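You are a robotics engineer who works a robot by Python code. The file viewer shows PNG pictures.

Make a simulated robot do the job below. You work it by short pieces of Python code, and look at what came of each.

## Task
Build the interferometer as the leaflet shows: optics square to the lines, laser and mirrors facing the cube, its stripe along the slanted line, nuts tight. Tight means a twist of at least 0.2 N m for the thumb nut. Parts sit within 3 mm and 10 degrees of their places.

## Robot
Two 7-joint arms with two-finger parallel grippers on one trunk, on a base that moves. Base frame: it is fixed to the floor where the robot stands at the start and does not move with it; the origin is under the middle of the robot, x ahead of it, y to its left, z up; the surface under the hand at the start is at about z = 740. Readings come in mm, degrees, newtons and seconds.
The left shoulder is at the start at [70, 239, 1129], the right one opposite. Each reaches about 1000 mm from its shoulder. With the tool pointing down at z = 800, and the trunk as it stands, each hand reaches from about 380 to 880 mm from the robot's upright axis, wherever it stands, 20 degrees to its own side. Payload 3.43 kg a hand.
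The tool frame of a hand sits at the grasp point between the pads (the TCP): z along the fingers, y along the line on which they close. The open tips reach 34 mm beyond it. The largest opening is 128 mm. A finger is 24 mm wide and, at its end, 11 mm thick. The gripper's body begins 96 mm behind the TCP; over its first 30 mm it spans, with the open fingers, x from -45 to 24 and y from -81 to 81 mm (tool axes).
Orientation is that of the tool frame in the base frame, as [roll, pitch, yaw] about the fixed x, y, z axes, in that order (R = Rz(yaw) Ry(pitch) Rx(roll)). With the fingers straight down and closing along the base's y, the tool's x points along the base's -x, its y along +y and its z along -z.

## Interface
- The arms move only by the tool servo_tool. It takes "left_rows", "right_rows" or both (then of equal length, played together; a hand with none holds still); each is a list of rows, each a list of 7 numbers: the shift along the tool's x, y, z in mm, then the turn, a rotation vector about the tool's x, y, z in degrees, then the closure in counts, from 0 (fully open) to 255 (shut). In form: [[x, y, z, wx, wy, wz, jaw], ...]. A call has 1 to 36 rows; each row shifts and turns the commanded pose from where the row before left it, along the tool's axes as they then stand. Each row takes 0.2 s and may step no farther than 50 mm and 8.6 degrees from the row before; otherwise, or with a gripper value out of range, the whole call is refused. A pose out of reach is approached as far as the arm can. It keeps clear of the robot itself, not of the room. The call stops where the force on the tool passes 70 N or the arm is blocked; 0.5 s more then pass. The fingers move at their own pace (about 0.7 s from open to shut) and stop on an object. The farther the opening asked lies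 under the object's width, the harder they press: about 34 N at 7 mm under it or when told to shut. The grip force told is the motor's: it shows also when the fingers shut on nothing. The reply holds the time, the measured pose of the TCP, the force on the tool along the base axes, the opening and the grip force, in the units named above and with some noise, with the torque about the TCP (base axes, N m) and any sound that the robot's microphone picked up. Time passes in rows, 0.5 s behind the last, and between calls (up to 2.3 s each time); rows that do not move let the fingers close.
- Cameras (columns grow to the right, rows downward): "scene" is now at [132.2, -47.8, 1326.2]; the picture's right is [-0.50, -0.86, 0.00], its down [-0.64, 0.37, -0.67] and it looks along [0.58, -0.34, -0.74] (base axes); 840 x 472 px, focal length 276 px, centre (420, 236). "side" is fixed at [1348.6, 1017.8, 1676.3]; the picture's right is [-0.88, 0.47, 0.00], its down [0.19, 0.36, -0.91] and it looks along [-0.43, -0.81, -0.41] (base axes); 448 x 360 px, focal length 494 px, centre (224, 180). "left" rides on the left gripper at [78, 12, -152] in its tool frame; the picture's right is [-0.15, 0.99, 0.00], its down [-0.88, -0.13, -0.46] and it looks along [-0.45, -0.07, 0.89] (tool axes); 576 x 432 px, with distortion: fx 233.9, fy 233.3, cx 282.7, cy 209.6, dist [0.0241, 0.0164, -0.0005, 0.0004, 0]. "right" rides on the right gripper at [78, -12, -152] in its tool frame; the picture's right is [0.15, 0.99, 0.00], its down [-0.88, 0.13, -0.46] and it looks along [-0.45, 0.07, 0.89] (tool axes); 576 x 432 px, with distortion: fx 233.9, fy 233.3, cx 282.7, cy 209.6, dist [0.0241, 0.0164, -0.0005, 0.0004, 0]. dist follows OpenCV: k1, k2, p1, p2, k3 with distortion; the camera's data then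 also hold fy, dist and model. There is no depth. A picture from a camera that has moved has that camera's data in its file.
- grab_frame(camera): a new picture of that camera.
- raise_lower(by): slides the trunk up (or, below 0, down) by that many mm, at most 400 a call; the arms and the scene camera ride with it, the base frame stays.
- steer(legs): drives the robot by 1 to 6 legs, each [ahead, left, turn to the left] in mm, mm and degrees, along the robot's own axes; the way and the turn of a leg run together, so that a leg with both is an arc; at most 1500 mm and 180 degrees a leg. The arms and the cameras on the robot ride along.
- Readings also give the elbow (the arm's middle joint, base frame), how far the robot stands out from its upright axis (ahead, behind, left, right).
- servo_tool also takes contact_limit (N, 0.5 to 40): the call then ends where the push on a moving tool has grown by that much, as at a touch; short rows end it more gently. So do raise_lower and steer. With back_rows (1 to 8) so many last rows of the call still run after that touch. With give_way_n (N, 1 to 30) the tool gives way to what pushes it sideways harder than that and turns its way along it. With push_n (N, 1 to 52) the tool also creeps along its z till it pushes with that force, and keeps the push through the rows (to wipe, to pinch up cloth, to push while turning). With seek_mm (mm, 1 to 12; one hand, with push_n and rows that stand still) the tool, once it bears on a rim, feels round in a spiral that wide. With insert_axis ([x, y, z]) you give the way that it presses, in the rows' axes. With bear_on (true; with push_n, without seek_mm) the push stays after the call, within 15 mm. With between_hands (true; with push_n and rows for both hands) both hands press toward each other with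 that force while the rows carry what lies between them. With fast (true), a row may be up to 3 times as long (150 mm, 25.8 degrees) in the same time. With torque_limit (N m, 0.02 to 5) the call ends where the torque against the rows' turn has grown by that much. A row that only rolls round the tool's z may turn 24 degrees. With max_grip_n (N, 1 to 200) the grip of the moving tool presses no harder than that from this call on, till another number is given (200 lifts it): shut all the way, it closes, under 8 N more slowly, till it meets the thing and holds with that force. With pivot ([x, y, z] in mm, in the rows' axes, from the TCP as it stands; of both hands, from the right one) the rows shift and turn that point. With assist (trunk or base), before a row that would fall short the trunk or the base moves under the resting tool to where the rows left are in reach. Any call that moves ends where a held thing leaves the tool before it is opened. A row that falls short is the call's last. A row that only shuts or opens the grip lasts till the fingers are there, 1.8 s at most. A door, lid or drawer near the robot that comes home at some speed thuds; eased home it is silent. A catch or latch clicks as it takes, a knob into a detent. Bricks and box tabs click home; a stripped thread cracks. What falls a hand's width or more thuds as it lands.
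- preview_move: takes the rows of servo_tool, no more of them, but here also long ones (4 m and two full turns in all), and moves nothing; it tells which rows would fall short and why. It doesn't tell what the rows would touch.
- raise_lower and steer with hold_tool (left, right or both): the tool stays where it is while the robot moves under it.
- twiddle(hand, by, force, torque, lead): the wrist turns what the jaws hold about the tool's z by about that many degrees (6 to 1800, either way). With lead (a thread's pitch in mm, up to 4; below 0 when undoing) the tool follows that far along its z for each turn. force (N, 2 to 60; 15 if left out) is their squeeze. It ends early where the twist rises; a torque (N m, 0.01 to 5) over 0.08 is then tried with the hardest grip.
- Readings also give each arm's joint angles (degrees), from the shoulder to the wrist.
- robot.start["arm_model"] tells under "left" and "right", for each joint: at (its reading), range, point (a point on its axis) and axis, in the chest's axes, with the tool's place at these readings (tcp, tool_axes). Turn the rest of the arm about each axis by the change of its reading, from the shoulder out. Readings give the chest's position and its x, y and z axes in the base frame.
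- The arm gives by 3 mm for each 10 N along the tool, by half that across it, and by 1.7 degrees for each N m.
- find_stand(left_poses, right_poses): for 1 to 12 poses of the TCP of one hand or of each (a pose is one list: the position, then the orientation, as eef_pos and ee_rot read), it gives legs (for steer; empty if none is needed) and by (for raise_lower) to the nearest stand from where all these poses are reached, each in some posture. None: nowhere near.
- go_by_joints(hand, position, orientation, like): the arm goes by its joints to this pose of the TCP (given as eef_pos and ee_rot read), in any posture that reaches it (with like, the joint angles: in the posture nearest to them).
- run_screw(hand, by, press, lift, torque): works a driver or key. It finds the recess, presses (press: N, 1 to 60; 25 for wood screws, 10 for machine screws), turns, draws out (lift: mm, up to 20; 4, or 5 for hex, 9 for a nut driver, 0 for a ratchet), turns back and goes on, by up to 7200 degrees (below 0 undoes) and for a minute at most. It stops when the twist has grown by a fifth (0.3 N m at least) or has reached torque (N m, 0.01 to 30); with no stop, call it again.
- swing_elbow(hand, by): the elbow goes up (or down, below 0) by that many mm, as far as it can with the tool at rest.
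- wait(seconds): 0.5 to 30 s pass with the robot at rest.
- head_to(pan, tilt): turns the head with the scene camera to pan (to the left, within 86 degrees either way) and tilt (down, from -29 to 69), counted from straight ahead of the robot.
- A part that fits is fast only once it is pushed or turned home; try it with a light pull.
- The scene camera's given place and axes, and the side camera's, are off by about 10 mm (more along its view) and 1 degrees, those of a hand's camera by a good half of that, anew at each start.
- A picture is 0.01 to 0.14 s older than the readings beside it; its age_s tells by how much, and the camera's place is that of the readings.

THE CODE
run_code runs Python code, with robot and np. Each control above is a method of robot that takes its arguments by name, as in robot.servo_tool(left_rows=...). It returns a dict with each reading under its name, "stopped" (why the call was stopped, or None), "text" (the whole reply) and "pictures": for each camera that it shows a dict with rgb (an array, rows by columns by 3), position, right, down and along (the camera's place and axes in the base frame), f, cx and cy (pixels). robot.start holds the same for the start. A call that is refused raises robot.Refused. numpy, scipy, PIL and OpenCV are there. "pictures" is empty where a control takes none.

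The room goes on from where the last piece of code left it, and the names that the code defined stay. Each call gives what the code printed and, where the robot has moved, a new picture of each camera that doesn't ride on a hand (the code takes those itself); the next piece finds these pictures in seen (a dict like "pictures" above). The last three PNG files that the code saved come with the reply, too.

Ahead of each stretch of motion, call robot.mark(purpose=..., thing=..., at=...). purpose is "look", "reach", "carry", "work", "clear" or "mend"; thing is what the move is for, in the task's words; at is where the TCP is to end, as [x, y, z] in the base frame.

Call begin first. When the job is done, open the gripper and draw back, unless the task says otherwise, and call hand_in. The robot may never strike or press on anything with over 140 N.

Request:
begin()

```text
The code runs in /workdir/runs/start0.
time_s: 0.0
left_eef_pos: [642.8, -53.9, 1003.4]
left_ee_rot: [179.9, 0.0, -179.9]
left_ft_force: [-0.1, 0.5, 0.0]
left_torque: [-0.01, 0.03, -0.01]
left_grip_width: 128.1
left_grasp_force: 0.0
left_joint angles: [84.6, 1.8, -61.7, 75.4, 76.5, -115.4, 69.2]
left_elbow: [499.4, 225.9, 1104.3]
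right_eef_pos: [400.3, -416.4, 1003.1]
right_ee_rot: [179.9, -0.1, -179.9]
right_ft_force: [-0.4, 0.5, 0.2]
right_torque: [0.0, 0.01, 0.01]
right_grip_width: 128.1
right_grasp_force: 0.1
right_joint angles: [63.5, 74.6, -36.8, 130.8, -76.8, 115.1, -124.1]
right_elbow: [201.9, -644.7, 1091.5]
trunk travel left (down, up): [-609.0, 331.0]
robot x, y, heading: [1.6, 3.4, 0.3]
stands out: [694.0, 299.0, 310.0, 732.0]
chest position: [4.9, -2.4, 1128.2]
chest axes: [[1.0, 0.0, -0.0038], [0.0, 1.0, 0.002], [0.0038, -0.002, 1.0]]
head pan, tilt: [-30.3, 47.6]
at 0 s; pictures: scene, side
```

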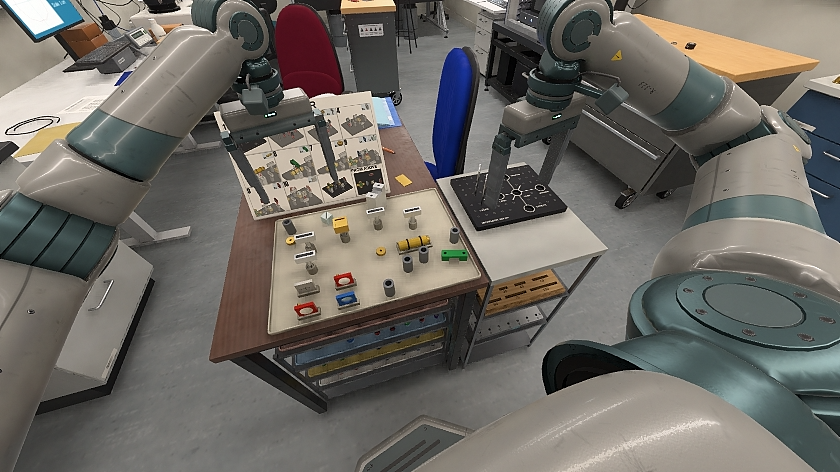

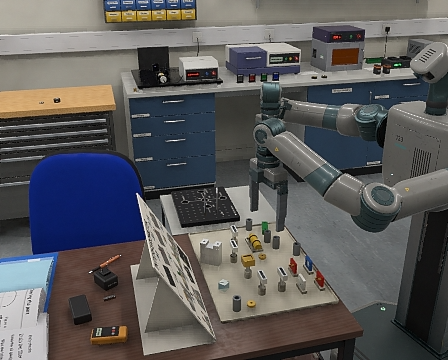

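```python
from PIL import Image
import cv2, os
print(robot.start.keys())
P={}
for c in ['scene','side','left','right']:
    r=robot.grab_frame(camera=c)
    p=r['pictures'][c]; P[c]=p
    print(c,{k:v for k,v in p.items() if k!='rgb'})
def up(p,name,box=None,s=2):
    im=Image.fromarray(p['rgb'] if isinstance(p,dict) else p)
    if box: im=im.crop(box)
    im=im.resize((int(im.width*s),int(im.height*s)),Image.LANCZOS); im.save(name)
up(P['left'],'l.png',s=2); up(P['right'],'r.png',s=2); up(P['scene'],'s.png',(200,70,620,350),4)
print(robot.start['arm_model'])
```

```text
dict_keys(['stopped', 'text', 'time_s', 'left_eef_pos', 'left_ee_rot', 'left_ft_force', 'left_torque', 'left_grip_width', 'left_grasp_force', 'left_joint angles', 'left_elbow', 'right_eef_pos', 'right_ee_rot', 'right_ft_force', 'right_torque', 'right_grip_width', 'right_grasp_force', 'right_joint angles', 'right_elbow', 'trunk travel left (down, up)', 'robot x, y, heading', 'stands out', 'chest position', 'chest axes', 'head pan, tilt', 'pictures', 'arm_model'])
scene {'position': array([ 132.2,  -47.8, 1326.2]), 'right': array([-5.046e-01, -8.634e-01,  2.000e-04]), 'down': array([-0.6406,  0.3742, -0.6706]), 'along': array([ 0.5789, -0.3384, -0.7419]), 'f': 275.6, 'cx': 420.0, 'cy': 236.0, 'age_s': 0.045}
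side {'position': array([1348.6, 1017.8, 1676.3]), 'right': array([-0.8816,  0.472 ,  0.    ]), 'down': array([ 0.1912,  0.357 , -0.9143]), 'along': array([-0.4316, -0.8061, -0.405 ]), 'f': 494.5, 'cx': 224.0, 'cy': 180.0, 'age_s': 0.056}
left {'position': array([ 565.9,  -41.2, 1154.5]), 'right': array([0.1455, 0.9894, 0.0014]), 'down': array([ 0.8812, -0.1302,  0.4543]), 'along': array([ 0.4498, -0.0649, -0.8908]), 'f': 233.9, 'cx': 282.7, 'cy': 209.6, 'fy': 233.3, 'dist': array([ 0.0241,  0.0164, -0.0005,  0.0004,  0.    ]), 'model': 'radial', 'age_s': 0.029}
right {'position': array([ 323.1, -428.9, 1155.5]), 'right': array([-0.1469,  0.9892, -0.    ]), 'down': array([0.8807, 0.1308, 0.4552]), 'along': array([ 0.4502,  0.0668, -0.8904]), 'f': 233.9, 'cx': 282.7, 'cy': 209.6, 'fy': 233.3, 'dist': array([ 0.0241,  0.0164, -0.0005,  0.0004,  0.    ]), 'model': 'radial', 'age_s': 0.043}
{'left': {'at': [84.64, 1.8, -61.71, 75.36, 76.46, -115.4, 69.17], 'range': [[-66.0, 170.0], [-23.0, 147.0], [-147.0, 147.0], [2.0, 144.0], [-164.0, 164.0], [-115.0, 115.0], [-172.0, 172.0]], 'point': [[65.7, 165.6, 0.3], [65.7, 241.7, 0.1], [193.6, 245.8, -11.4], [494.4, 226.4, -22.9], [559.7, 143.9, 17.1], [632.8, -49.0, 116.3], [633.2, -49.2, 61.3]], 'axis': [[0.0, -1.0, 0.002], [0.0896, 0.002, 0.996], [-0.9955, -0.0312, 0.0896], [-0.064, -0.4754, -0.8774], [-0.3194, 0.8428, -0.4333], [-0.9342, -0.3567, -0.0053], [-0.0067, 0.0027, 1.0]], 'slides': [False, False, False, False, False, False, False], 'tcp': [634.4, -49.7, -119.7], 'tool_axes': [[-1.0, -0.0012, -0.0067], [-0.0011, 1.0, -0.0027], [0.0067, -0.0027, -1.0]]}, 'right': {'at': [63.5, 74.57, -36.76, 130.79, -76.76, 115.15, -124.1], 'range': [[-66.0, 170.0], [-23.0, 147.0], [-147.0, 147.0], [2.0, 144.0], [-164.0, 164.0], [-115.0,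 115.0], [-172.0, 172.0]], 'point': [[65.7, -161.0, 0.9], [65.7, -237.1, 1.1], [96.3, -361.1, -13.8], [196.3, -645.0, -33.4], [275.1, -584.5, 19.4], [390.6, -412.6, 116.9], [391.0, -412.8, 61.9]], 'axis': [[0.0, -1.0, 0.002], [-0.4428, -0.0018, -0.8966], [0.2385, -0.9642, -0.1158], [-0.4274, -0.2113, 0.879], [0.5045, 0.7511, 0.4259], [-0.8282, 0.5604, -0.0074], [0.0067, -0.0033, -1.0]], 'slides': [False, False, False, False, False, False, False], 'tcp': [392.2, -413.4, -119.1], 'tool_axes': [[-1.0, -0.0003, -0.0067], [-0.0003, 1.0, -0.0033], [0.0067, -0.0033, -1.0]]}}
at 0 s; pictures: l.png, r.png, s.png
```

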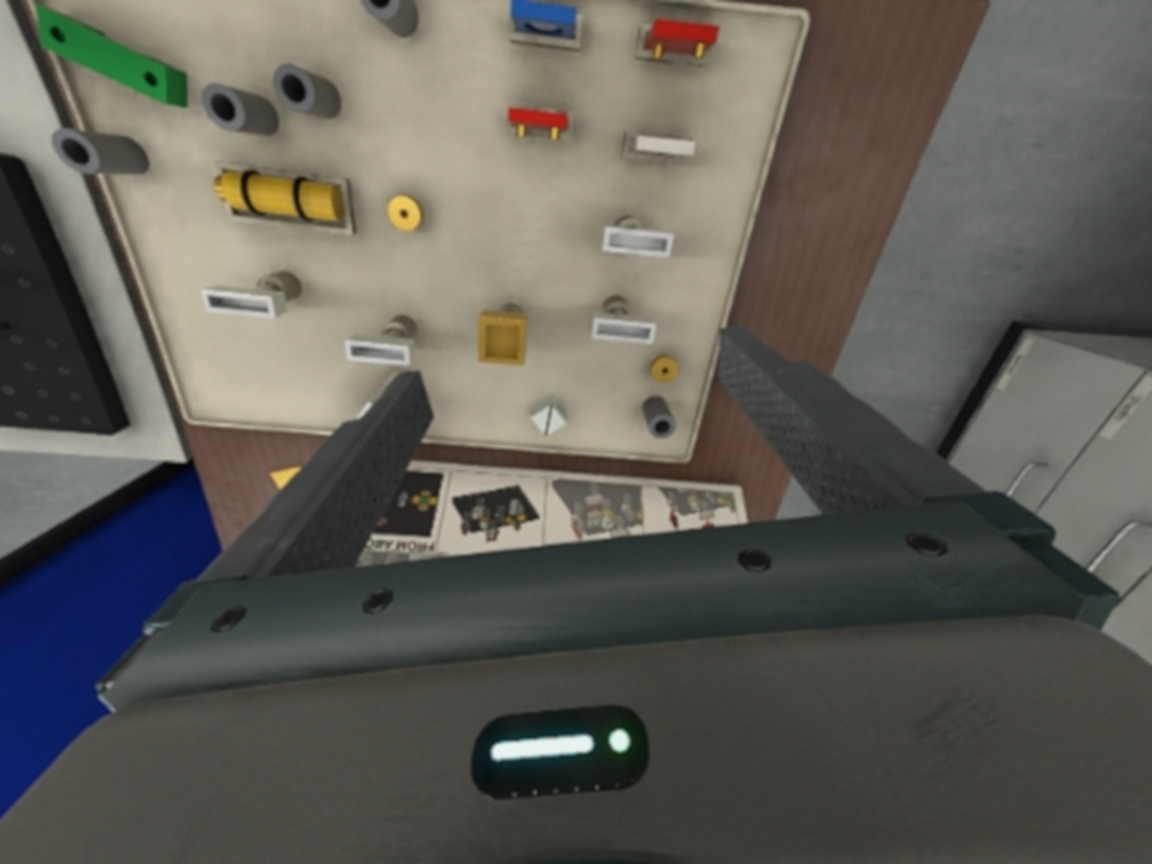

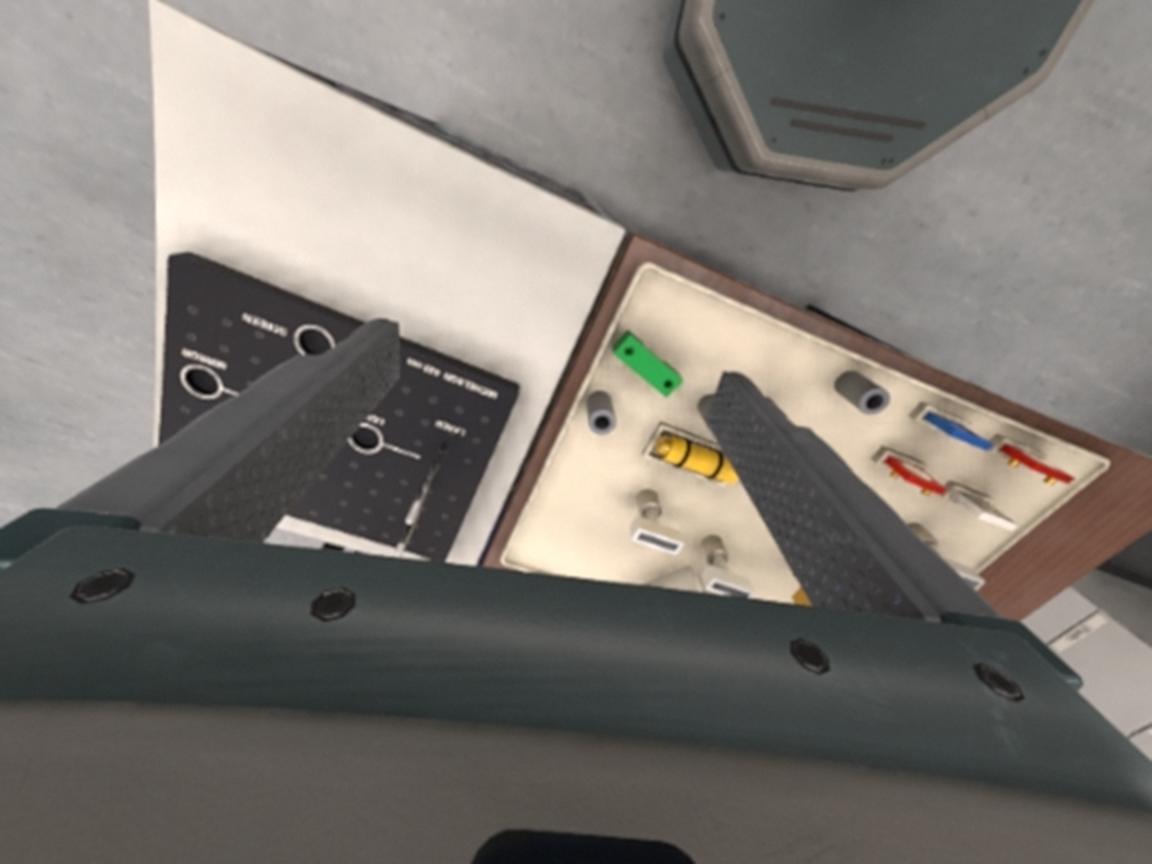

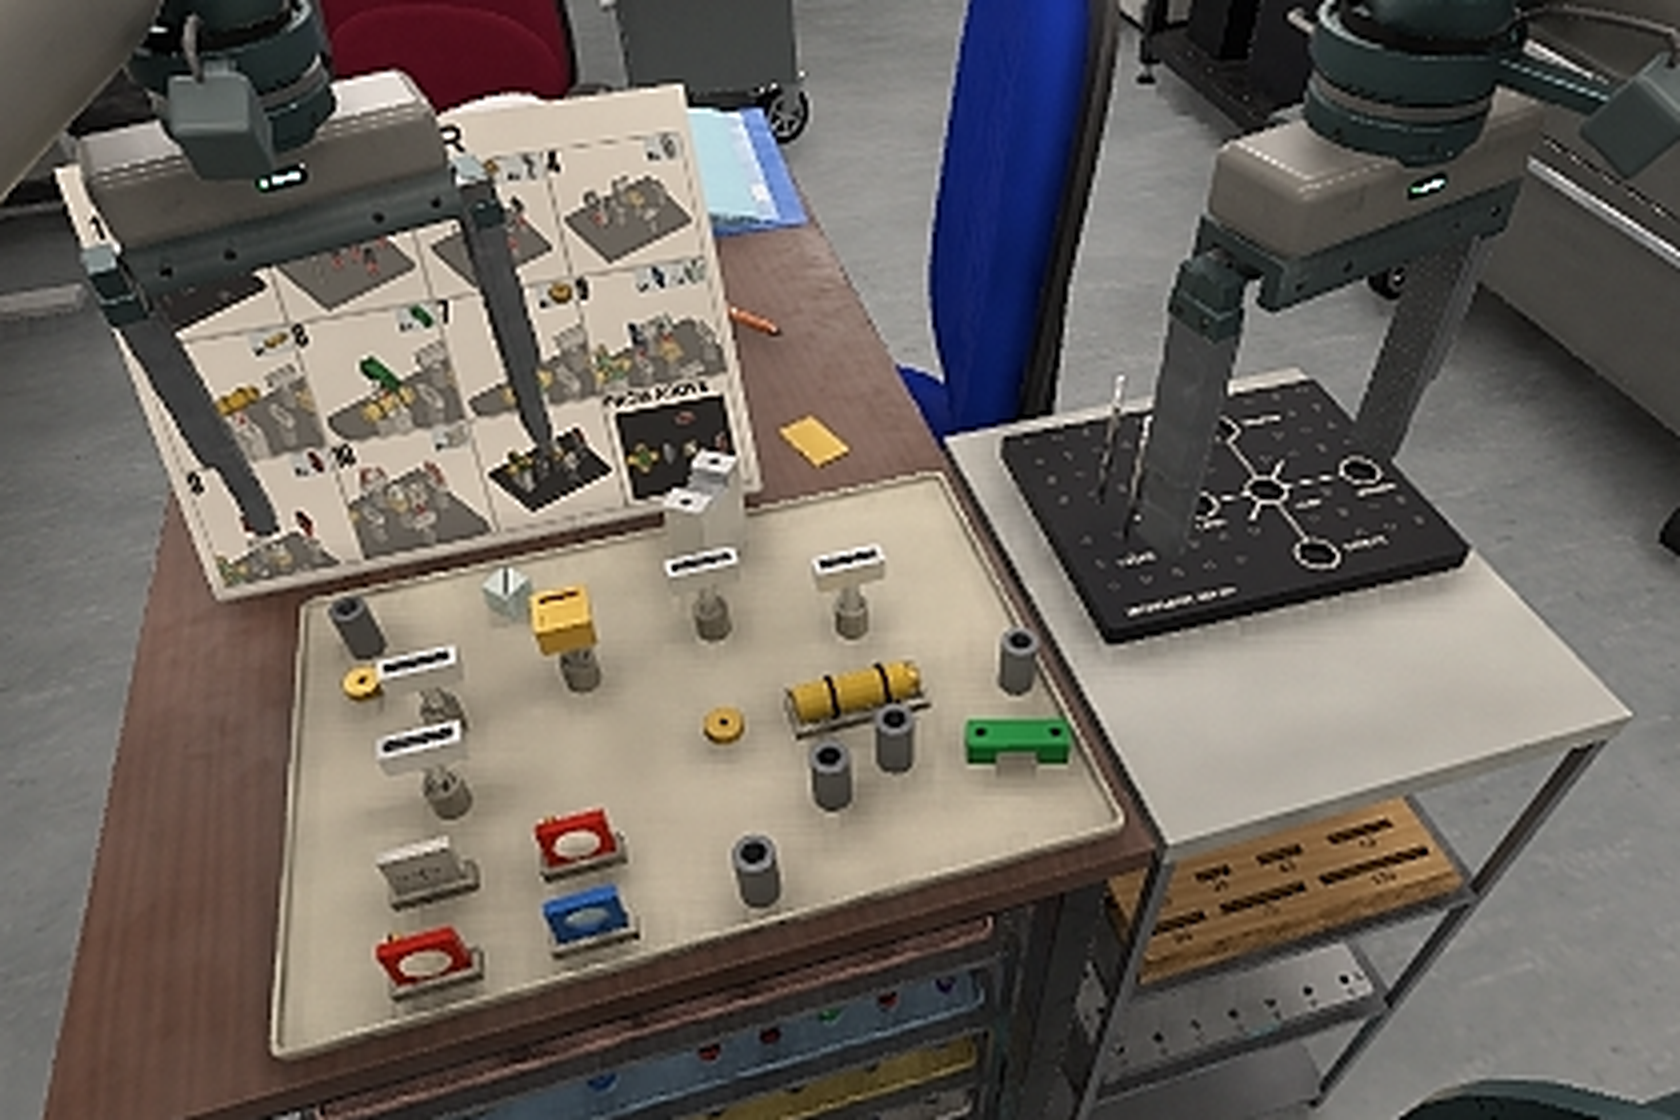

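```python
from scipy.spatial.transform import Rotation as Rot
np.set_printoptions(precision=1,suppress=True)
def ray(p,u,v):
    if 'dist' in p:
        K=np.array([[p['f'],0,p['cx']],[0,p['fy'],p['cy']],[0,0,1]])
        x,y=cv2.undistortPoints(np.array([[[u,v]]],float),K,np.array(p['dist'])).ravel()
    else:
        x,y=(u-p['cx'])/p['f'],(v-p['cy'])/p['f']
    d=np.array(p['right'])*x+np.array(p['down'])*y+np.array(p['along'])
    return np.array(p['position'],float),d/np.linalg.norm(d)
def hit(p,u,v,z):
    o,d=ray(p,u,v); return o+d*(z-o[2])/d[2]
def proj(p,X):
    X=np.atleast_2d(np.array(X,float))-p['position']
    x=X@p['right'];y=X@p['down'];z=X@p['along']
    x=x/z;y=y/z
    if 'dist' in p:
        k1,k2,p1,p2,k3=p['dist'];r2=x*x+y*y;c=1+k1*r2+k2*r2*r2+k3*r2**3
        xd=x*c+2*p1*x*y+p2*(r2+2*x*x);yd=y*c+p1*(r2+2*y*y)+2*p2*x*y
        return np.stack([p['f']*xd+p['cx'],p['fy']*yd+p['cy']],-1)
    return np.stack([p['f']*x+p['cx'],p['f']*y+p['cy']],-1)
def tri(obs):
    A=np.zeros((3,3));b=np.zeros(3);rs=[]
    for p,u,v in obs:
        o,d=ray(p,u,v);M=np.eye(3)-np.outer(d,d);A+=M;b+=M@o;rs.append((o,M))
    X=np.linalg.solve(A,b)
    return X,[round(float(np.linalg.norm(M@(X-o))),2) for o,M in rs]
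def grab(c,n=6):
    acc=[]
    for i in range(n):
        p=robot.grab_frame(camera=c)['pictures'][c];acc.append(p)
    q=dict(acc[-1]);q['rgb']=np.mean([a['rgb'] for a in acc],0).round().astype(np.uint8)
    for k in['position','right','down','along']: q[k]=np.mean([a[k] for a in acc],0)
    return q
r=robot.grab_frame(camera='scene');print(r['text'])
S0=grab('scene',12);D0=grab('side',12);L0=grab('left',12);R0=grab('right',12)
r=robot.grab_frame(camera='scene');print(r['text'])
for n,(u,v) in dict(leafBL=(220,598),leafBR=(760,490),trayFL=(300,603),trayFR=(940,475),trayNR=(1125,828),trayNL=(272,1058),bNL=(1108,635),bNR=(1468,545),bFL=(1002,437),bFR=(1310,378)).items():
    print(n,hit(S0,200+u/4,70+v/4,740))
print(tri([(S0,200+58/4,70+168/4),(D0,137,200)]),tri([(S0,200+682/4,70+87/4),(D0,137,193)]))
up(D0,'d.png',(120,160,360,360),6)
up(S0,'s.png',(205,85,400,225),8)
up(S0,'s2.png',(430,150,590,240),10)
```

```text
taken
taken
leafBL [900.   82.6 740. ]
leafBR [ 809.5 -327.5  740. ]
trayFL [863.9  31.3 740. ]
trayFR [ 750.5 -468.1  740. ]
trayNR [ 390.9 -378.4  740. ]
trayNL [507.3 114.3 740. ]
bNL [ 529.9 -474.2  740. ]
bNR [ 464.  -782.8  740. ]
bFL [ 768.1 -543.9  740. ]
bFR [ 698.2 -845.   740. ]
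(array([1001.2,    7.3, 1087. ]), [74.99, 74.99]) (array([ 928.3, -347.1, 1013.8]), [2.85, 2.85])
at 0 s; pictures: d.png, s.png, s2.png
```

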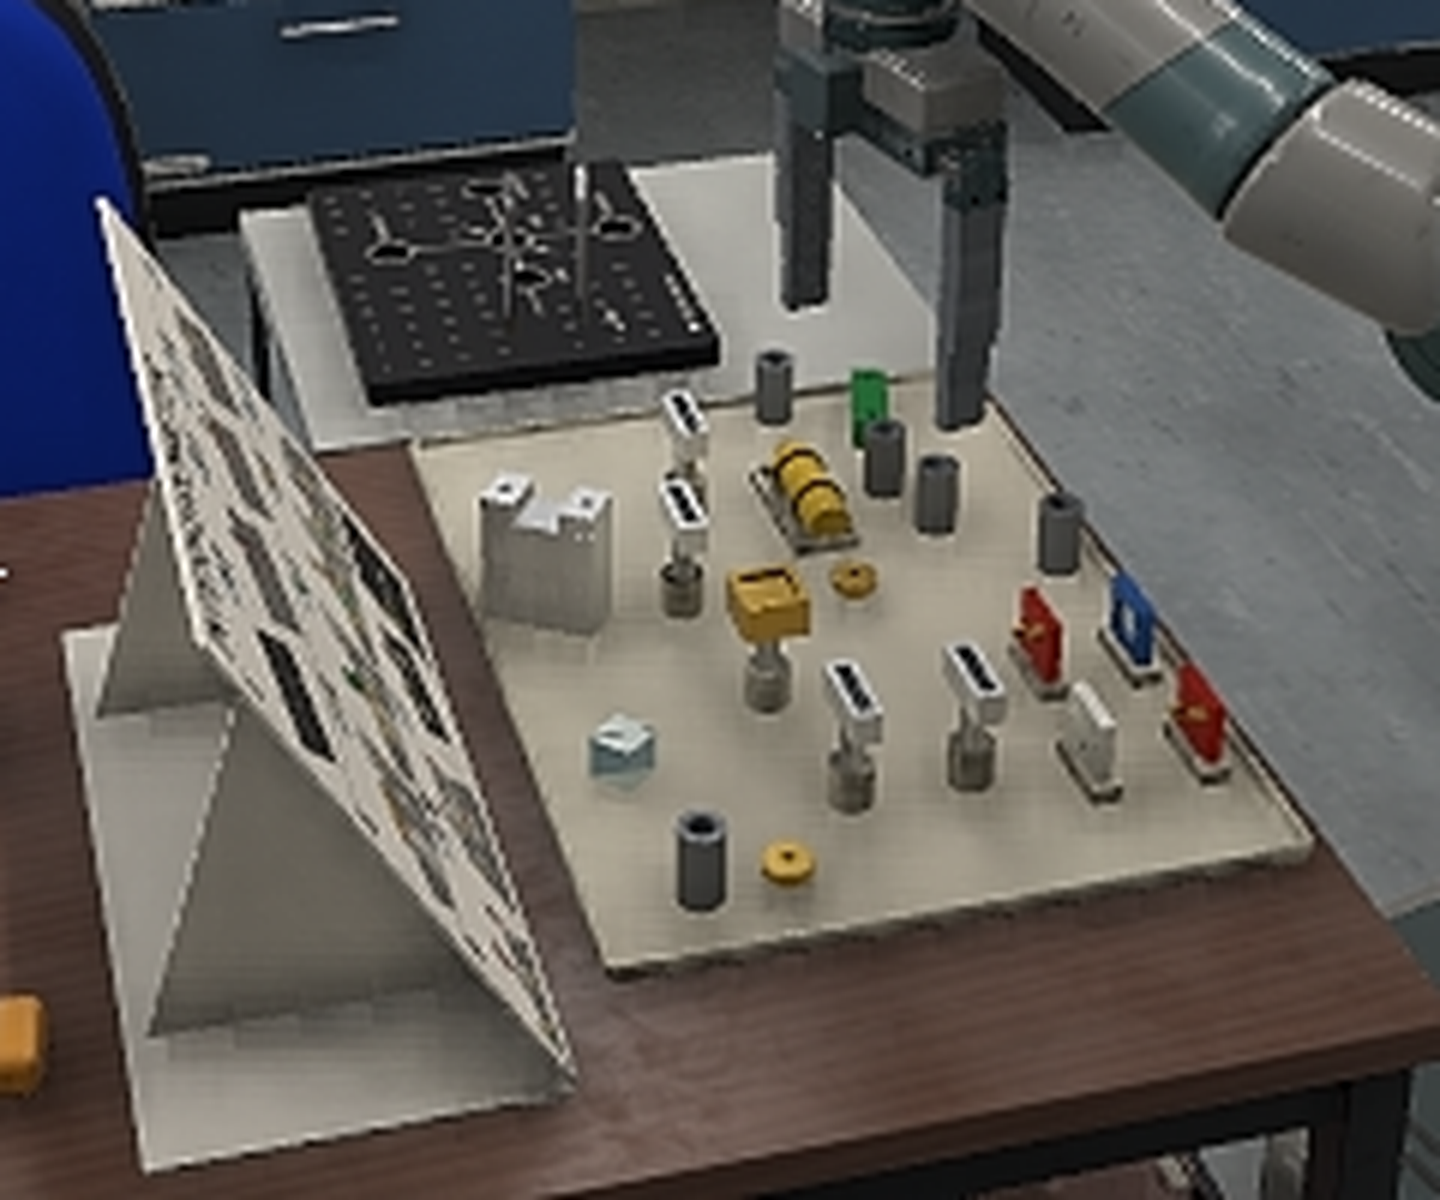

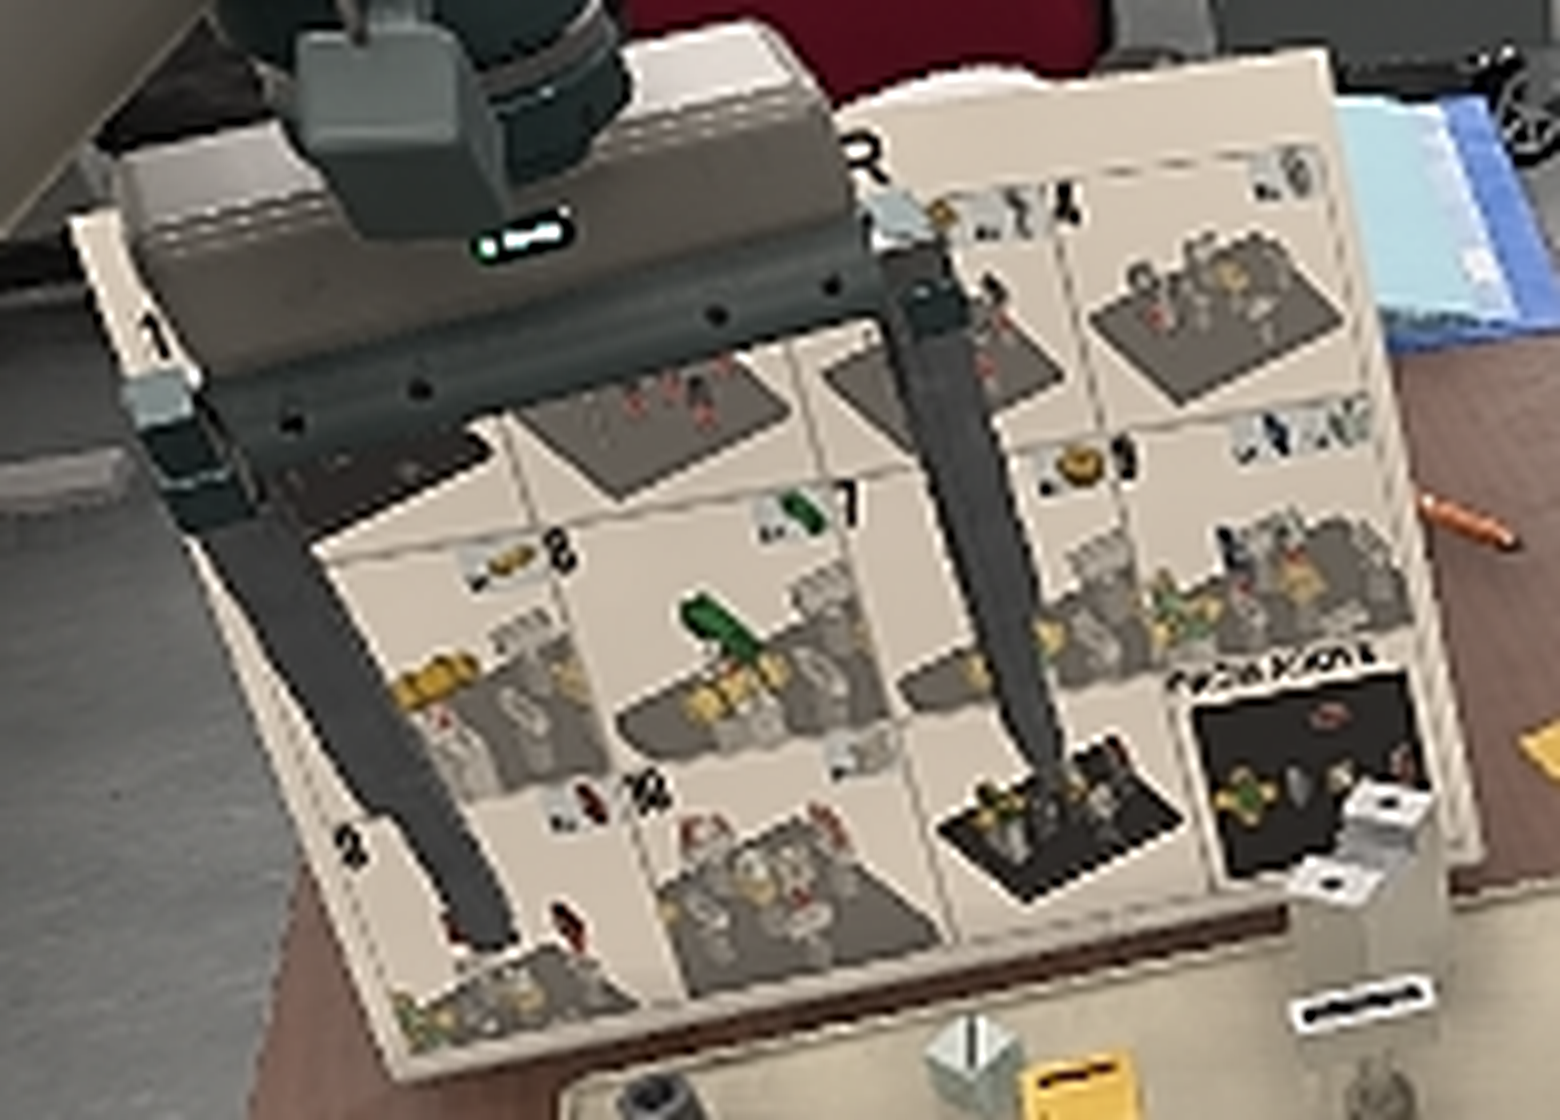

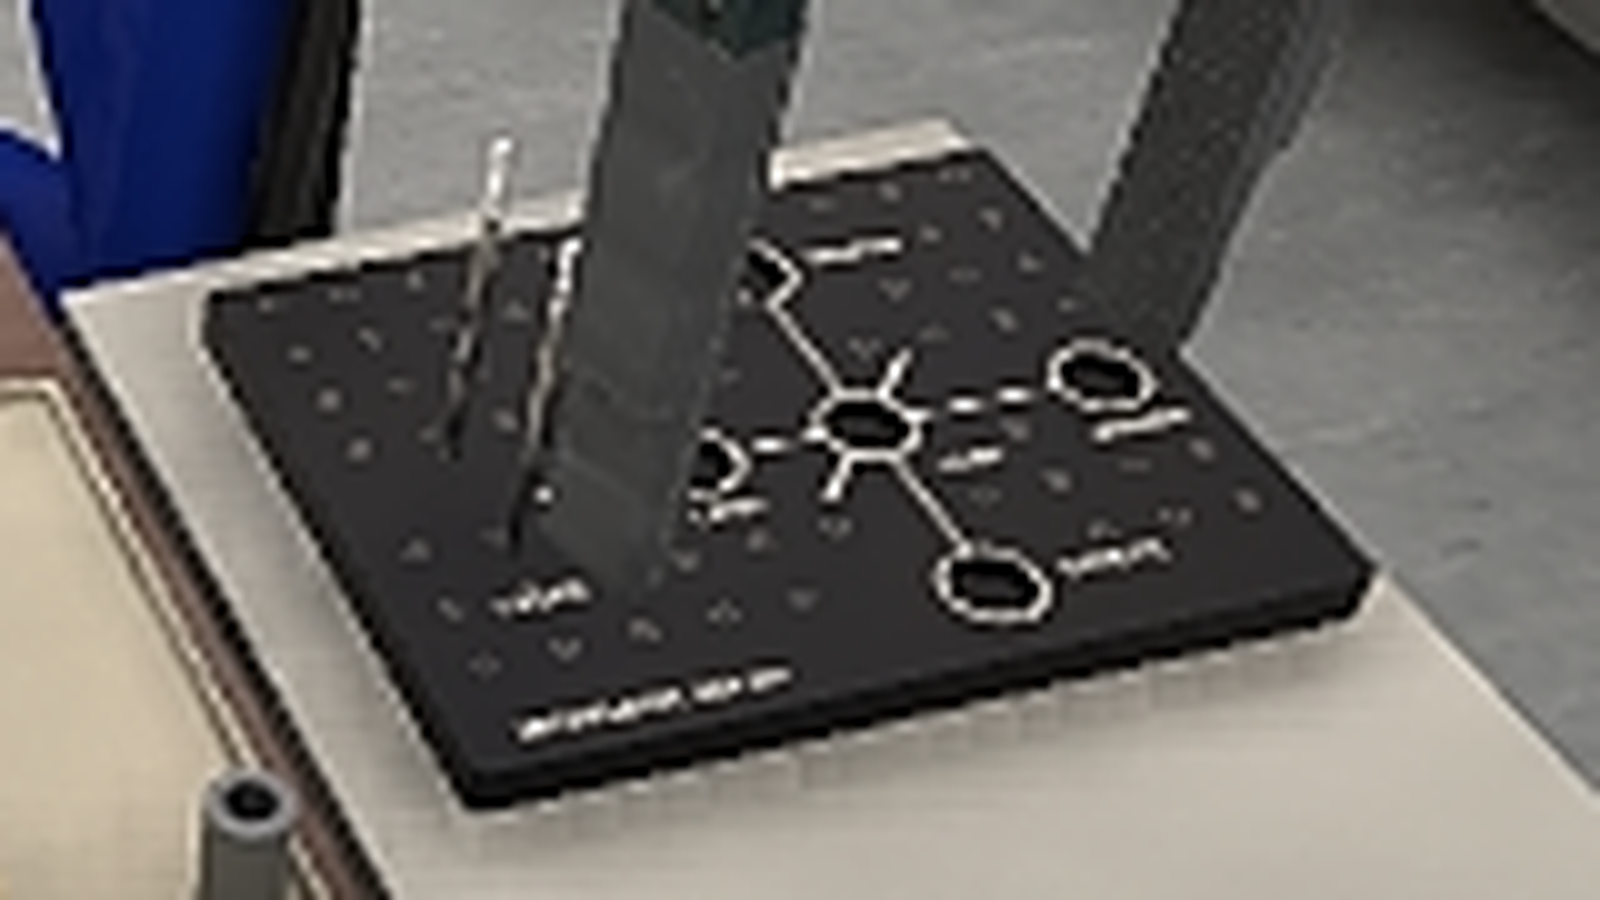

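```python
r=robot.grab_frame(camera='left');print(r.keys())
np.set_printoptions(precision=4,suppress=True)
for i in range(4):
    p=robot.grab_frame(camera='right')['pictures']['right'];print(p['position'],p['along'],p['right'])
np.set_printoptions(precision=1,suppress=True)
s=lambda u,v:(S0,200+u/4-.5,70+v/4-.5)
l=lambda u,v:(L0,u/2-.5,v/2-.5)
rr=lambda u,v:(R0,u/2-.5,v/2-.5)
d=lambda u,v:(D0,120+u/6-.5,160+v/6-.5)
obs=dict(
tA=[s(346,607),l(661,425),d(702,823)],
tB=[s(754,852),rr(874,401),d(1062,500)],
tC=[s(830,755),l(293,86),d(938,464)],
tD=[s(896,717),l(224,106),d(885,428)],
tE=[s(1020,640),l(76,151),rr(601,420),d(774,358)],
p1=[s(419,740),l(638,241),d(974,668)],
p2=[s(416,662),l(624,330),d(853,686)],
p3=[s(701,561),l(378,351),d(683,502)],
p4=[s(849,557),l(239,303),rr(657,541),d(684,411)],
pc=[s(561,603),l(502,338),d(768,585)],
cube=[s(508,580),l(548,419),d(622,732)],
n1=[s(723,721),l(404,213),d(854,575)],
n2=[s(360,682),l(665,370),d(788,858)],
laser=[s(855,690),l(285,195),d(812,485)],
cl1=[s(981,732),l(151,78),rr(668,383)],
cl2=[s(1056,731),l(57,34),rr(628,351)],
m1=[s(572,818),l(538,115),d(1043,605)],
m2=[s(418,935),l(686,28),d(1203,685)],
lens=[s(582,895),l(544,10),d(1135,590)],
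scr=[s(413,848),l(665,146),d(1093,702)],
v1=[s(686,501),d(588,501)],v2=[s(714,462),d(507,487)],
hs=[(S0,430+99.3-.5,150+58.3-.5),rr(314,341),d(615,226)],
hm1=[(S0,430+110.2-.5,150+37.5-.5),rr(202,381),d(490,187)],
hc=[(S0,430+86.7-.5,150+42.5-.5),d(508,238)],
hl=[(S0,430+70-.5,150+46.5-.5),rr(366,438),d(525,276)],
hm2=[(S0,430+75-.5,150+27.5-.5),d(392,249)],
st1=[(S0,430+57-.5,150+24.2-.5),d(582,166)],
st1b=[(S0,430+51.3-.5,150+55-.5),d(582,312)],
)
G={}
for k,o in obs.items():
    G[k],e=tri(o);print(k,G[k],e)
print('base front',[hit(R0,u/2,v/2,250) for u,v in [(680,30),(755,160),(890,180),(1045,70)]])
print('table edge',[hit(R0,u/2,v/2,738) for u,v in [(152,2),(626,232),(634,236),(1140,450)]])
```

```text
dict_keys(['stopped', 'text', 'taken', 'pictures'])
[ 323.1 -428.9 1155.5] [ 0.4502  0.0668 -0.8904] [-0.1469  0.9892 -0.    ]
[ 323.1 -428.9 1155.5] [ 0.4502  0.0668 -0.8904] [-0.1469  0.9892 -0.    ]
[ 323.1 -428.9 1155.5] [ 0.4502  0.0668 -0.8904] [-0.1469  0.9892 -0.    ]
[ 323.1 -428.9 1155.5] [ 0.4502  0.0668 -0.8904] [-0.1469  0.9892 -0.    ]
tA [767.5   6.5 796.8] [10.17, 7.54, 3.49]
tB [ 449.5 -151.4  801. ] [7.4, 2.85, 6.85]
tC [ 491.2 -210.3  801.8] [12.98, 11.66, 3.46]
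tD [ 495.8 -258.3  801.7] [13.6, 13.28, 2.95]
tE [ 507.1 -367.9  795.5] [13.18, 15.01, 7.1, 5.34]
p1 [606.8  -6.3 824.5] [10.25, 7.08, 4.33]
p2 [667.1 -21.  824.7] [10.08, 7.46, 3.27]
p3 [ 658.3 -206.4  826.1] [12.22, 12.42, 0.28]
p4 [ 610.1 -297.   820.9] [12.81, 15.16, 6.3, 4.92]
pc [ 661.2 -111.5  830.6] [13.16, 11.11, 2.62]
cube [756.2 -94.9 780.6] [12.88, 11.02, 2.53]
n1 [ 569.6 -173.9  772.7] [12.97, 10.41, 3.28]
n2 [726.6  17.3 768.4] [9.79, 6.53, 3.89]
laser [ 545.9 -256.7  777.9] [14.02, 13.86, 2.42]
cl1 [ 474.  -314.5  768.5] [14.18, 12.3, 5.15]
cl2 [ 449.7 -356.2  769. ] [14.26, 12.43, 5.2]
m1 [525.5 -62.2 803.9] [13.2, 9.47, 5.71]
m2 [497.   32.3 802. ] [13.08, 7.5, 8.77]
lens [476.1 -49.9 804. ] [13.2, 9.81, 6.97]
scr [553.4  18.8 801.7] [10.94, 6.77, 6.75]
v1 [ 710.1 -227.   835.9] [5.48, 5.48]
v2 [ 741.7 -262.4  834.8] [5.24, 5.24]
hs [ 480.7 -619.3  781.2] [10.31, 9.56, 3.45]
hm1 [ 531.2 -714.9  783.1] [11.76, 10.1, 3.76]
hc [ 558.4 -636.9  784.2] [5.74, 5.74]
hl [ 568.3 -583.7  778.4] [9.24, 8.06, 2.67]
hm2 [ 635.3 -658.7  784.1] [5.55, 5.55]
st1 [ 568.5 -504.   893.6] [4.58, 4.58]
st1b [ 567.5 -507.   786.7] [3.58, 3.58]
base front [array([ 107.5, -287.8,  250. ]), array([ 251.5, -119. ,  250. ]), array([251.2, 114. , 250. ]), array([ 93. , 263.3, 250. ])]
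table edge [array([ 268.5, -712.4,  738. ]), array([ 354.2, -373.6,  738. ]), array([ 356.3, -366.4,  738. ]), array([485.7, 161.1, 738. ])]
at 0 s; pictures: none, as the robot has not moved
```

```python
from scipy.optimize import least_squares
obs.update(lBL=[s(220,598),l(741,486),d(574,1085)],lTL=[s(58,168),d(200,645)],lTR=[s(682,87),d(103,203)],
 trFL=[s(300,603),l(692,461),d(608,970)],trFR=[s(940,475),l(186,423),d(412,440)],trNR=[s(1125,826),rr(644,262),d(975,372)],trNL=[s(272,1058),l(809,10),rr(1111,463),d(1315,845)])
def adj(p,x):
    q=dict(p);R=Rot.from_rotvec(np.radians(x[3:])).as_matrix()
    q['position']=p['position']+x[:3]
    for k in['right','down','along']:q[k]=R@p[k]
    return q
cams=[S0,D0,L0,R0];keys=list(obs)
idx=lambda p:[i for i,c in enumerate(cams) if c is p][0]
def res(x):
    cs=[adj(c,x[6*i:6*i+6]) for i,c in enumerate(cams)];X=x[24:].reshape(-1,3);o=[]
    for j,k in enumerate(keys):
        for p,u,v in obs[k]:o+=list((proj(cs[idx(p)],X[j])[0]-[u,v])/0.5)
    for i in range(4):
        f=1 if i<2 else .5
        o+=list(x[6*i:6*i+3]/(8*f))+list(x[6*i+3:6*i+6]/(.8*f))
    return np.array(o)
x0=np.r_[np.zeros(24),np.concatenate([tri(obs[k])[0] for k in keys])]
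sol=least_squares(res,x0,loss='soft_l1')
np.set_printoptions(precision=2,suppress=True);print(sol.x[:24].reshape(4,6),np.sqrt(np.mean(sol.fun**2)))
np.set_printoptions(precision=1,suppress=True)
for j,k in enumerate(keys):G[k]=sol.x[24+3*j:27+3*j];print(k,G[k])
camadj=sol.x[:24].reshape(4,6).copy()
```

```text
[[-8.5  11.08 -0.59  0.83  0.46 -0.49]
 [ 0.77  1.96 -4.21  0.14 -0.49  0.  ]
 [-0.1  -6.63  5.14  0.17 -0.09 -0.11]
 [ 1.45  1.41 -2.43 -0.25  0.09  0.36]] 0.5778764179831207
tA [775.4  10.9 781.2]
tB [ 452.1 -142.7  782.5]
tC [ 489.7 -213.5  782.3]
tD [ 494.5 -262.6  781.8]
tE [ 507.8 -369.5  780.9]
p1 [611.   -1.7 806.7]
p2 [673.2 -17.2 807.6]
p3 [ 661.9 -209.   808.3]
p4 [ 612.5 -297.   807.7]
pc [ 665.2 -110.9  812.3]
cube [762.8 -93.4 763.5]
n1 [ 570.8 -176.   752.6]
n2 [733.7  22.2 751.9]
laser [ 546.6 -260.6  756.8]
cl1 [ 471.1 -313.6  759.6]
cl2 [ 446.5 -355.6  760.1]
m1 [526.  -59.7 785. ]
m2 [496.8  38.5 785.2]
lens [475.3 -46.7 785.1]
scr [556.   24.2 783.3]
v1 [ 714.7 -222.6  817.4]
v2 [ 746.2 -259.   816. ]
hs [ 482.8 -628.2  754.6]
hm1 [ 534.7 -726.3  758.2]
hc [ 557.5 -646.9  755.5]
hl [ 573.  -587.2  756. ]
hm2 [ 635.6 -668.3  756.2]
st1 [ 569.5 -509.6  870.1]
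st1b [ 568.2 -511.6  759.7]
lBL [888.5  97.4 737.3]
lTL [1034.6   61.4  997.8]
lTR [ 934.8 -345.6  998.3]
trFL [843.4  44.6 744.2]
trFR [ 723.2 -444.4  744.2]
trNR [ 373.7 -355.9  742.6]
trNL [494.2 129.5 744.3]
at 0 s; pictures: none, as the robot has not moved
```

```python
from scipy.spatial.transform import Slerp
ST=dict(robot.start)
LOG=[]
def upd(r):
    if 'left_eef_pos' in r: ST.update({k:v for k,v in r.items() if k!='pictures'});LOG.append({k:v for k,v in r.items() if k!='pictures'})
    return r
def pose(h): return np.array(ST[h+'_eef_pos'],float),Rot.from_euler('xyz',ST[h+'_ee_rot'],degrees=True)
def show(h='right'):
    print('t',ST['time_s'],'stop',ST['stopped'],'| pos',ST[h+'_eef_pos'],'rot',ST[h+'_ee_rot'],'F',ST[h+'_ft_force'],'T',ST[h+'_torque'],'w',ST[h+'_grip_width'],'g',ST[h+'_grasp_force'],'q',ST[h+'_joint angles'],'chest',ST['chest position'])
    for ln in ST['text'].split('\n'):
        if not ln.startswith(('left_','right_','time_s','trunk','robot x','stands','chest','head')): print('  >>',ln)
def Rd(yaw,tilt=0):
    # fingers down; yaw = heading of the tool's -x; tilt>0 swings the fingers toward that heading
    return Rot.from_euler('z',yaw,degrees=True)*Rot.from_euler('y',-tilt,degrees=True)*Rot.from_matrix(np.diag([-1.,1,-1]))
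JAW={'left':0,'right':0}
def cnt(w): return float(np.clip(255*(1-w/128.),0,255))
def to_rows(p0,R0_,poses):
    rows=[];p,R=p0,R0_
    for q,Q,j in poses:
        rows.append([float(a) for a in np.r_[R.inv().apply(q-p),(R.inv()*Q).as_rotvec(degrees=True),j]]);p,R=q,Q
    return rows
def plan(p0,R0_,wps,j0,v=42,w=7.8,blend=40,ease=True):
    # wps: list of (pos,Rot,jaw); corners are rounded, speed eased at both ends
    Ps=[np.array(p0,float)]+[np.array(a[0],float) for a in wps];Rs=[R0_]+[a[1] for a in wps];Js=[j0]+[a[2] for a in wps]
    T=[0]
    for i in range(len(wps)):
        T.append(T[-1]+max(np.linalg.norm(Ps[i+1]-Ps[i])/v,np.degrees((Rs[i].inv()*Rs[i+1]).magnitude())/w,1e-3))
    T=np.array(T);sl=Slerp(T,Rot.concatenate(Rs));Pa=np.array(Ps)
    lin=lambda t:np.array([np.interp(t,T,Pa[:,k]) for k in range(3)])
    def pos(t):
        for i in range(1,len(T)-1):
            b=min(blend/v,(T[i]-T[i-1])/2,(T[i+1]-T[i])/2)
            if abs(t-T[i])<b:
                u=(t-T[i]+b)/(2*b);return (1-u)**2*lin(T[i]-b)+2*u*(1-u)*Pa[i]+u*u*lin(T[i]+b)
        return lin(t)
    n=1
    while True:
        sp=np.array([min(1,(i+1)*.4,(n-i)*.3) if ease else 1 for i in range(n)])
        if sp.sum()>=T[-1]:break
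        n+=1
    ts=np.minimum(np.cumsum(sp)/sp.sum()*T[-1],T[-1])
    return [(pos(t),sl(t),float(np.interp(t,T,Js))) for t in ts]
def go(h,wps,preview=False,hold=0,v=42,w=7.8,blend=40,ease=True,**kw):
    p0,R0_=pose(h);W=[];j=JAW[h];R=R0_
    for a in wps:
        if len(a)>2 and a[2] is not None:j=a[2]
        if a[1] is not None:R=a[1]
        W.append((a[0],R,j))
    ps=plan(p0,R0_,W,JAW[h],v,w,blend,ease);ps+=[ps[-1]]*hold
    rows=to_rows(p0,R0_,ps)
    if preview:
        print(len(rows),'rows');print(robot.preview_move(**{h+'_rows':rows[:36]})['text']);return ps
    for i in range(0,len(rows),36):
        r=upd(robot.servo_tool(**{h+'_rows':rows[i:i+36]},**kw))
        if r['stopped']:break
    JAW[h]=j;show(h);return r
AM=robot.start['arm_model']
def fk(h,q):
    m=AM[h];T=np.eye(4);pts=[]
    for i in range(7):
        a=np.array(m['axis'][i]);a=a/np.linalg.norm(a);pt=np.array(m['point'][i])
        pts.append(T[:3,:3]@pt+T[:3,3])
        R=Rot.from_rotvec(a*np.radians(q[i]-m['at'][i])).as_matrix();M=np.eye(4);M[:3,:3]=R;M[:3,3]=pt-R@pt;T=T@M
    C=np.array(ST['chest axes']).T;c=np.array(ST['chest position'])
    return c+C@(T[:3,:3]@np.array(m['tcp'])+T[:3,3]),C@T[:3,:3]@np.array(m['tool_axes']).T,[c+C@x for x in pts]
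print(fk('right',ST['right_joint angles'])[:2])
YT=-13.8
lc=(G['lBL']+G['lTR'])/2;ln=np.cross(G['lTR']-G['lTL'],G['lTL']-G['lBL']);ln/=np.linalg.norm(ln);print(lc,ln)
RL=Rd(YT,54)
cam=lc+ln*255+np.array([0,0,-22]);tcpL=cam-RL.apply([78,12,-152]);print(cam,tcpL,'tip clearance',ln@(tcpL+RL.apply([0,0,34])-lc))
ps=go('left',[(tcpL,RL)],preview=True)
```

```text
(array([ 396.7, -415.6, 1006.6]), array([[-1.,  0.,  0.],
       [ 0.,  1., -0.],
       [-0., -0., -1.]]))
[ 911.6 -124.1  867.8] [-0.8  0.2  0.5]
[697.2 -71.4 973.3] [ 858.3 -123.3  947.1] tip clearance 50.86458020191984
10 rows
every row is in reach
at 0 s; pictures: scene, side
```

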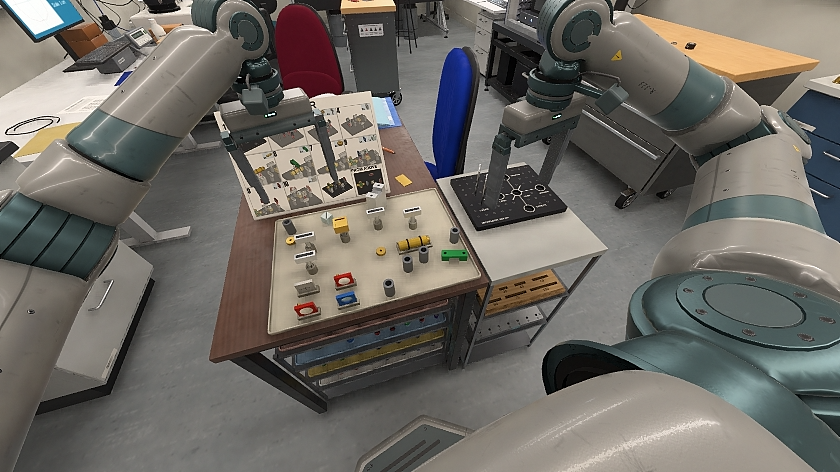

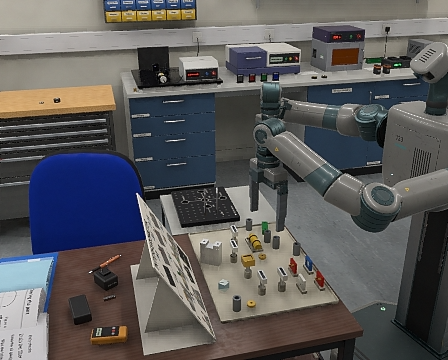

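```python
robot.mark(purpose='look',thing='leaflet',at=[float(a) for a in tcpL])
go('left',[(tcpL,RL)])
L1=grab('left',16)
def rect(p,O,U,V,w,h,s):
    xs,ys=np.meshgrid((np.arange(int(w*s))+.5)/s,(np.arange(int(h*s))+.5)/s)
    X=O+xs.reshape(-1,1)*U+ys.reshape(-1,1)*V;uv=proj(p,X).astype(np.float32).reshape(xs.shape+(2,))
    return cv2.remap(p['rgb'],uv[...,0],uv[...,1],cv2.INTER_CUBIC)
def sharp(a,sig=1.2,k=1.2):
    a=a.astype(float);return np.clip(a+k*(a-cv2.GaussianBlur(a,(0,0),sig)),0,255).astype(np.uint8)
im=sharp(L1['rgb'])[::-1,::-1].copy()
up(im,'l.png',(30,130,546,432),3.5)
```

```text
t 3.4 stop None | pos [855.4, -122.4, 948.5] rot [-179.9, 54.0, 166.1] F [-0.1, 0.2, 1.0] T [0.01, -0.06, 0.01] w 128.1 g 0.0 q [81.2, 1.3, -80.8, 67.3, 33.2, -62.5, 60.7] chest [5.0, -2.4, 1127.9]
  >> left joints allow a turn about the tool's z of: [270.0, -150.0]
at 3 s; pictures: scene, side, l.png
```

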